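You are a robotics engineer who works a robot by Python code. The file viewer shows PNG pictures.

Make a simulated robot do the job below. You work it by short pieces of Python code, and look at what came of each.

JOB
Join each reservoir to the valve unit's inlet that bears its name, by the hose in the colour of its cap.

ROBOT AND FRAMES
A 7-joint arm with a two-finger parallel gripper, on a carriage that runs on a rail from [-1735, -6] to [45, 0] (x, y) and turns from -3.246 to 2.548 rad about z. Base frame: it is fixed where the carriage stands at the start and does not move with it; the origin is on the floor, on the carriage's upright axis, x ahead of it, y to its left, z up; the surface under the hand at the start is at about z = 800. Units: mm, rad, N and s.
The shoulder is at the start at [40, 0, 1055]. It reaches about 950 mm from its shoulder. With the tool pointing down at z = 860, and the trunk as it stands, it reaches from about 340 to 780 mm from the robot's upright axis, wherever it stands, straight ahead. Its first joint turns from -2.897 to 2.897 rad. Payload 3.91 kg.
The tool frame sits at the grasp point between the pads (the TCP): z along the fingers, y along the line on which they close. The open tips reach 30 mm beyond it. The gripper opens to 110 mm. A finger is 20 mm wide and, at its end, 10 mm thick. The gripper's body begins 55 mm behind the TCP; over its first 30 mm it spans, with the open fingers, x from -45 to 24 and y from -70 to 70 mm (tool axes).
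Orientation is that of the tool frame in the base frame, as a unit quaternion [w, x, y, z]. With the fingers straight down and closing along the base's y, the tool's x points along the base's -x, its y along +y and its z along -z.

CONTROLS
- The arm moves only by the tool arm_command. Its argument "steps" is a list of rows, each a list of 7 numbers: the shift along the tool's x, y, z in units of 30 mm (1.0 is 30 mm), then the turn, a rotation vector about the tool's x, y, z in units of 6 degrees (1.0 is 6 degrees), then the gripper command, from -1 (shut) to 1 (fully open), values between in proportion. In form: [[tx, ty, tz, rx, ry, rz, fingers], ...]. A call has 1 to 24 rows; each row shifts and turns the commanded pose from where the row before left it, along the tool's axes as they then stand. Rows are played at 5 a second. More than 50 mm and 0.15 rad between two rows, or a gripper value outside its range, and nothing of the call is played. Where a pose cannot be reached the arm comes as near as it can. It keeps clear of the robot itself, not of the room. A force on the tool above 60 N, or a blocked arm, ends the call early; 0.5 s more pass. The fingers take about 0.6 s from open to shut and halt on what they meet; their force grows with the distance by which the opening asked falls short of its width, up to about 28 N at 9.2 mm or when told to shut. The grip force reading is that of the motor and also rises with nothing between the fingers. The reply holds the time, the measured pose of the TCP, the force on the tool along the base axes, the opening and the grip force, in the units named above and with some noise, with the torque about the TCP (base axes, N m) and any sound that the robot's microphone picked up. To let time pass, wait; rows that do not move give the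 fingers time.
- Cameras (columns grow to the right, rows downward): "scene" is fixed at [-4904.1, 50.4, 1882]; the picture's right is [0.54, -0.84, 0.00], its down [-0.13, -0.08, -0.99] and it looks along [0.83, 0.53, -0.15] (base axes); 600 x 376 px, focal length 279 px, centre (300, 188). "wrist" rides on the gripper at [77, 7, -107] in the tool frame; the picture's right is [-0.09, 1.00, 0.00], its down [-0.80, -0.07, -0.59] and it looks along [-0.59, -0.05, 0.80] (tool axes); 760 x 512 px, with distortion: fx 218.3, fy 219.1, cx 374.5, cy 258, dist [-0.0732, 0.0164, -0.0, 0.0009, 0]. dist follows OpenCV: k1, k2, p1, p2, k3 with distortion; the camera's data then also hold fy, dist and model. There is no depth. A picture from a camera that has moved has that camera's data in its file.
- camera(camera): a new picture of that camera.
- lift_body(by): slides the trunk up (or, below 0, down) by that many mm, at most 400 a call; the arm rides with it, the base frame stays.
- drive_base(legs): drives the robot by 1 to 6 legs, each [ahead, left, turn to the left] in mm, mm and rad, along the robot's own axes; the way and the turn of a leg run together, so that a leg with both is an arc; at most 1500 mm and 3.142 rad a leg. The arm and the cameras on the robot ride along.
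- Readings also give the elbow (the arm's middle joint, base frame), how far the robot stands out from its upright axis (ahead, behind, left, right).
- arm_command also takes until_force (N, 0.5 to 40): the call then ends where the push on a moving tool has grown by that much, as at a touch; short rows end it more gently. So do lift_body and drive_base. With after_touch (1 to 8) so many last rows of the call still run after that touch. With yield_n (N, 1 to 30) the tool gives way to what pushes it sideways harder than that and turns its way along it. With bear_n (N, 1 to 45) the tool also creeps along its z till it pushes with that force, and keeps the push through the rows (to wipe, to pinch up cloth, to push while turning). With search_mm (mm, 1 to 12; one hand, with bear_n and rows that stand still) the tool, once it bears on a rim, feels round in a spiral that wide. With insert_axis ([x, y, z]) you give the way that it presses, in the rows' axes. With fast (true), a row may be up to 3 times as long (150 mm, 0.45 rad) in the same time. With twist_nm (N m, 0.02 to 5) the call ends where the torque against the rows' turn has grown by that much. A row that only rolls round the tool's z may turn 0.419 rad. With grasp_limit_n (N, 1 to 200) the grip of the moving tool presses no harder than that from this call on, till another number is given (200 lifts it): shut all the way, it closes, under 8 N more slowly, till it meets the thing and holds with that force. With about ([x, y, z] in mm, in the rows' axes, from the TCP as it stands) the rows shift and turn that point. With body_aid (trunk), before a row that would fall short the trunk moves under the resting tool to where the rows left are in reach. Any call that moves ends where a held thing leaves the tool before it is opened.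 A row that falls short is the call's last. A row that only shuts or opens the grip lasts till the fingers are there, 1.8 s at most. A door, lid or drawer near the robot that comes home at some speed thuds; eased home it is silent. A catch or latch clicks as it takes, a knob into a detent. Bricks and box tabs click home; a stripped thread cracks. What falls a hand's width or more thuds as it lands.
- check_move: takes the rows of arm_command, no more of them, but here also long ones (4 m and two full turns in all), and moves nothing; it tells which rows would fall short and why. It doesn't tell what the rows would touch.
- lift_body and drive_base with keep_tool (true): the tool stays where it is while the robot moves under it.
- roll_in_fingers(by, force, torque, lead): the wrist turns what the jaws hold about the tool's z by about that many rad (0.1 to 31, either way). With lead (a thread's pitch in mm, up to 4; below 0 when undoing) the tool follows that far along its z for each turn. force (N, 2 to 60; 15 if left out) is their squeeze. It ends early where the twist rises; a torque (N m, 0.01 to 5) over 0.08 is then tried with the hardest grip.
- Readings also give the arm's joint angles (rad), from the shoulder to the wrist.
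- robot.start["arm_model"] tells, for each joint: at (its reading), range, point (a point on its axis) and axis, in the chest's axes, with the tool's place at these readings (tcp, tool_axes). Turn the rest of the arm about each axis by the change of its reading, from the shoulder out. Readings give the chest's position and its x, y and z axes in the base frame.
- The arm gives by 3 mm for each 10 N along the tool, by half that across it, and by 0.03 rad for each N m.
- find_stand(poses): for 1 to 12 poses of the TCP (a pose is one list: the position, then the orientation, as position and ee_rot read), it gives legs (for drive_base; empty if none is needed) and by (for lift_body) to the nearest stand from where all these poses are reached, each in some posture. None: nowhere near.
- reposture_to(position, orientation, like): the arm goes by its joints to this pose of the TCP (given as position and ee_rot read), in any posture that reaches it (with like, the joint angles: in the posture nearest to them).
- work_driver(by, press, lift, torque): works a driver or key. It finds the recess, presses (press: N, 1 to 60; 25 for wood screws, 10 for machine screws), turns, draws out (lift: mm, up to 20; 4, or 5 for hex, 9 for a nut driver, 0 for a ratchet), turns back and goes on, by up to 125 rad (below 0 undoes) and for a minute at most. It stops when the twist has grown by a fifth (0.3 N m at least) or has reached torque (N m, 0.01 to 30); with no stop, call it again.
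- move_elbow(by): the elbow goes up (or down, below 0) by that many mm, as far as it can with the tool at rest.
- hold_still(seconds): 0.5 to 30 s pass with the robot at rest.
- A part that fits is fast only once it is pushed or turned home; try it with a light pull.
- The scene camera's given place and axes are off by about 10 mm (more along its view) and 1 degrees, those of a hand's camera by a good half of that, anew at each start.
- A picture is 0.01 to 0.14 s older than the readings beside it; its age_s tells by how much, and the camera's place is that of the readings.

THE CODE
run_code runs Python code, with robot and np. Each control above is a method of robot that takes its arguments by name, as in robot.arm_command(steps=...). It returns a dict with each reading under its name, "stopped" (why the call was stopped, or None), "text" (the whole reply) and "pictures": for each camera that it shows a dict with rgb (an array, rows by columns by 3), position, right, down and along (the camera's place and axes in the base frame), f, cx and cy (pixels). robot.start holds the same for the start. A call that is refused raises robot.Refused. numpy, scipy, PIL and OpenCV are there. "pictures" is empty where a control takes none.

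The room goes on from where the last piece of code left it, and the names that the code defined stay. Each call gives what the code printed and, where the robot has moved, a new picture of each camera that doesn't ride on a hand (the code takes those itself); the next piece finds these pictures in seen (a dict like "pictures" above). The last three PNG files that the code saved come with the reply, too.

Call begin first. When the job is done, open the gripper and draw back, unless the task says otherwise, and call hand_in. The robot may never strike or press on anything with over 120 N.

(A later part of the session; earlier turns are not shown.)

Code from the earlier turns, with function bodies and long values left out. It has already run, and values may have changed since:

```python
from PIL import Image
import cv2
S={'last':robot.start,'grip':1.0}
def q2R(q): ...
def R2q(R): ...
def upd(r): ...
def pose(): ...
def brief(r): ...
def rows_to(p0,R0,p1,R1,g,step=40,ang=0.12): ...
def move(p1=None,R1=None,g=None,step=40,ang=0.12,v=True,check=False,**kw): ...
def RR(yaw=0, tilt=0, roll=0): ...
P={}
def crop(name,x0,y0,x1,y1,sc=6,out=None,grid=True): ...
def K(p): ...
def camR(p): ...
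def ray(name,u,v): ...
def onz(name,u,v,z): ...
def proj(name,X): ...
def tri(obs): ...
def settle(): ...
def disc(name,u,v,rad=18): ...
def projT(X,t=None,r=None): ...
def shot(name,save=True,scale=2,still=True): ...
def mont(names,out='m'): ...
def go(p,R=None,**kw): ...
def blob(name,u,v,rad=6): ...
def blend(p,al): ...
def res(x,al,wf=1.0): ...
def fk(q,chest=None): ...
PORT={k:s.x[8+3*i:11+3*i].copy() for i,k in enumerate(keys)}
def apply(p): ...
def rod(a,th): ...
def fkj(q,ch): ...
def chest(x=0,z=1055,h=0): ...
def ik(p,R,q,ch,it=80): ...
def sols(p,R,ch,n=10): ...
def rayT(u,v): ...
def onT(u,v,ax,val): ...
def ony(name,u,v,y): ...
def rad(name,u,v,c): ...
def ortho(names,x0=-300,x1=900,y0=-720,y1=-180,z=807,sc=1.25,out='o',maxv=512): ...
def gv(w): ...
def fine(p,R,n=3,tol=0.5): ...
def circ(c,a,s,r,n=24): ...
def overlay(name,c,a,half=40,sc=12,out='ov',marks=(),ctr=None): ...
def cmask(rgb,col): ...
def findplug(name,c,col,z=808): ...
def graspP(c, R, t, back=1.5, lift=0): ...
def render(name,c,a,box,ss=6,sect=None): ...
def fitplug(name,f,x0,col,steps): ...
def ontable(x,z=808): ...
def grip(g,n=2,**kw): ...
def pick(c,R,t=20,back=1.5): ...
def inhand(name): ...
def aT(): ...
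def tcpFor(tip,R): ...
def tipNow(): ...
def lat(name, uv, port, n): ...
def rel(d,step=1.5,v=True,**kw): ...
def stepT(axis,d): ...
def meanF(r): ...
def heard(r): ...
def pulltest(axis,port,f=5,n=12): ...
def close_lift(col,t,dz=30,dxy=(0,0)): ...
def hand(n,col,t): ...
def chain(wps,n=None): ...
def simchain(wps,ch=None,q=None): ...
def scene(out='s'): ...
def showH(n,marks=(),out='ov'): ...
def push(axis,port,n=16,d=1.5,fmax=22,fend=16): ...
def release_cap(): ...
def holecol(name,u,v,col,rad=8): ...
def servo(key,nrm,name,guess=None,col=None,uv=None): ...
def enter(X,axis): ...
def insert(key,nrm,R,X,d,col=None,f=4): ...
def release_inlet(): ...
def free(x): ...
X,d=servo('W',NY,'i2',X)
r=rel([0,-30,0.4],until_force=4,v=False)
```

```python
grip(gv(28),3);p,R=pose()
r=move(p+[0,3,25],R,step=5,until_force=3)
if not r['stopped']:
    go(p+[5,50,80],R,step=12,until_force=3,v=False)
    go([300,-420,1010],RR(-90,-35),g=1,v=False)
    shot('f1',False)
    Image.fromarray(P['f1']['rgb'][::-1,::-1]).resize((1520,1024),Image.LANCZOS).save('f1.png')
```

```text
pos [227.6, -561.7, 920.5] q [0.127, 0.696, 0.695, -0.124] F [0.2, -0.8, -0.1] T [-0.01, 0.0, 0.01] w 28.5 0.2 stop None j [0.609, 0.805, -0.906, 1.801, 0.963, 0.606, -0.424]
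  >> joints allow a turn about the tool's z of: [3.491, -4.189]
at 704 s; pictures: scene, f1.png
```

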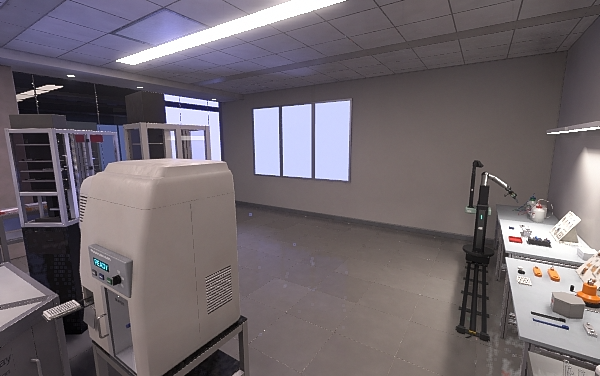

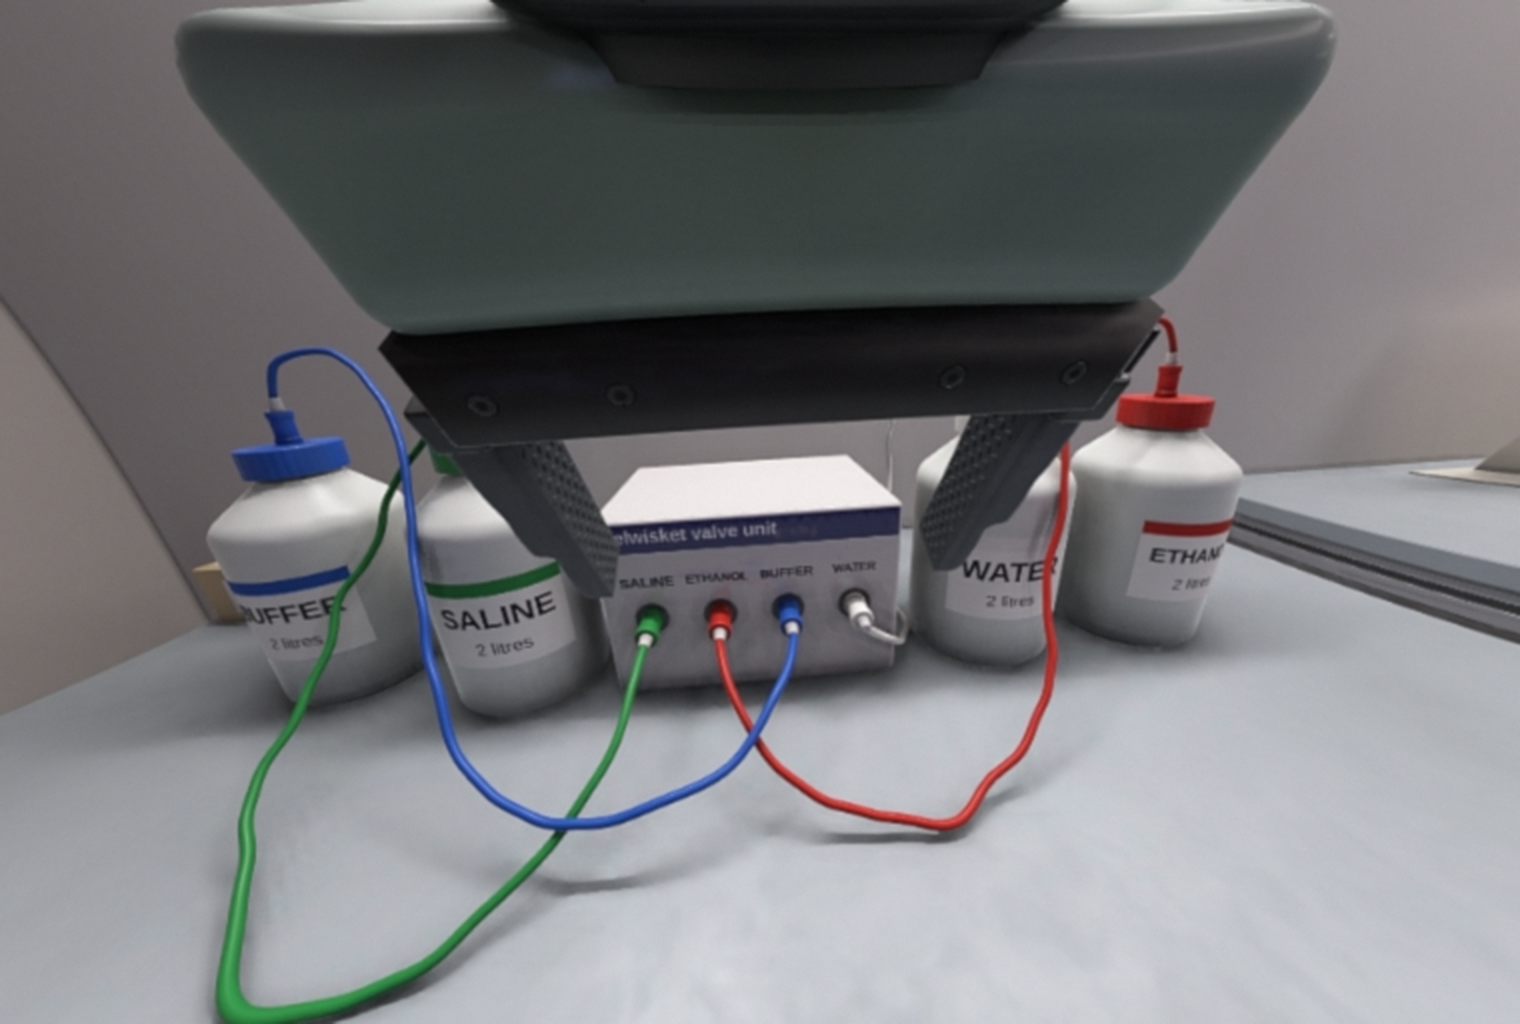

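```python
go([300,-480,1150],RR(-90,-50),v=False)
upd(robot.hold_still(seconds=3));shot('f2',False)
im=P['f2']['rgb'];Image.fromarray(im[:300][::-1,::-1]).resize((1900,750),Image.LANCZOS).save('f2.png')
a=cv2.resize(im,None,fx=4,fy=4,interpolation=cv2.INTER_CUBIC);tiles=[]
for k in ('cB','cS','cW','cE'):
    c=PORT[k].copy();c[2]=1011.5;uv=(proj('f2',c)[0]+.5)*4
    b=a.copy()
    cv2.polylines(b,[((proj('f2',circ(c,np.array([0,0,1.]),0,33,48))+.5)*4).astype(np.int32)],True,(255,0,255),1)
    x,y=int(np.clip(uv[0]-180,0,3040-360)),int(np.clip(uv[1]-150,0,2048-360));tiles.append(b[y:y+360,x:x+360][::-1,::-1])
Image.fromarray(np.hstack(tiles)).save('caps.png')
go([250,-400,1150],RR(-90,-10));print(S['last']['grip_width'])
```

```text
pos [249.6, -398.9, 1150.6] q [0.062, 0.703, 0.705, -0.06] F [0.1, -0.3, -0.3] T [-0.02, -0.03, -0.03] w 109.3 0.0 stop None j [-0.185, 0.489, -1.677, 1.864, 0.511, 1.19, -0.052]
  >> joints allow a turn about the tool's z of: [3.665, -3.316]
109.3
at 710 s; pictures: scene, f2.png, caps.png
```

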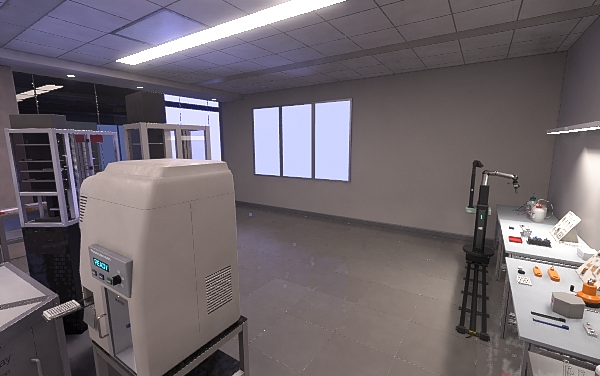

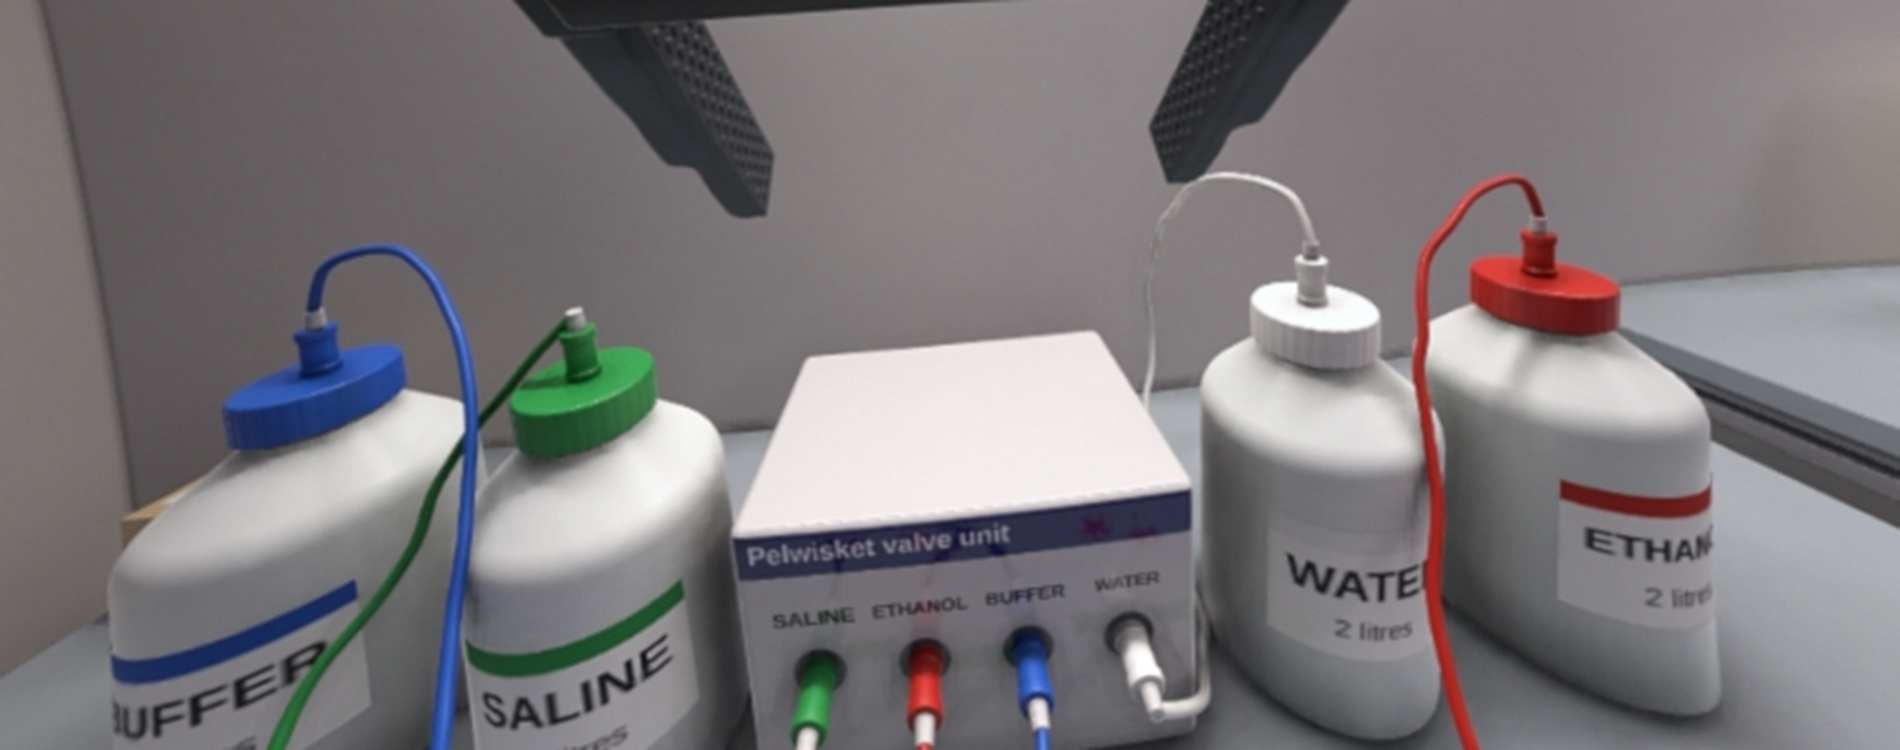

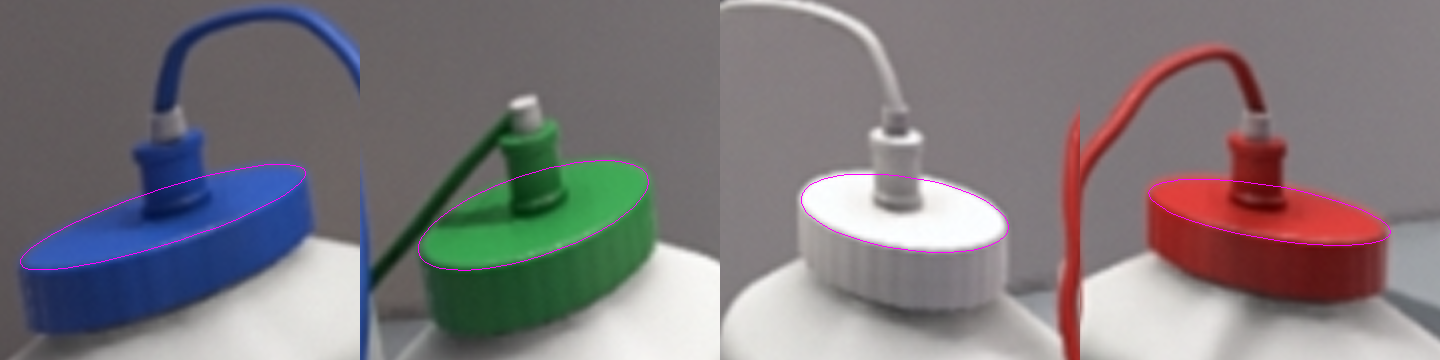

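Request:
hand_in()

```text
Handed in.
```

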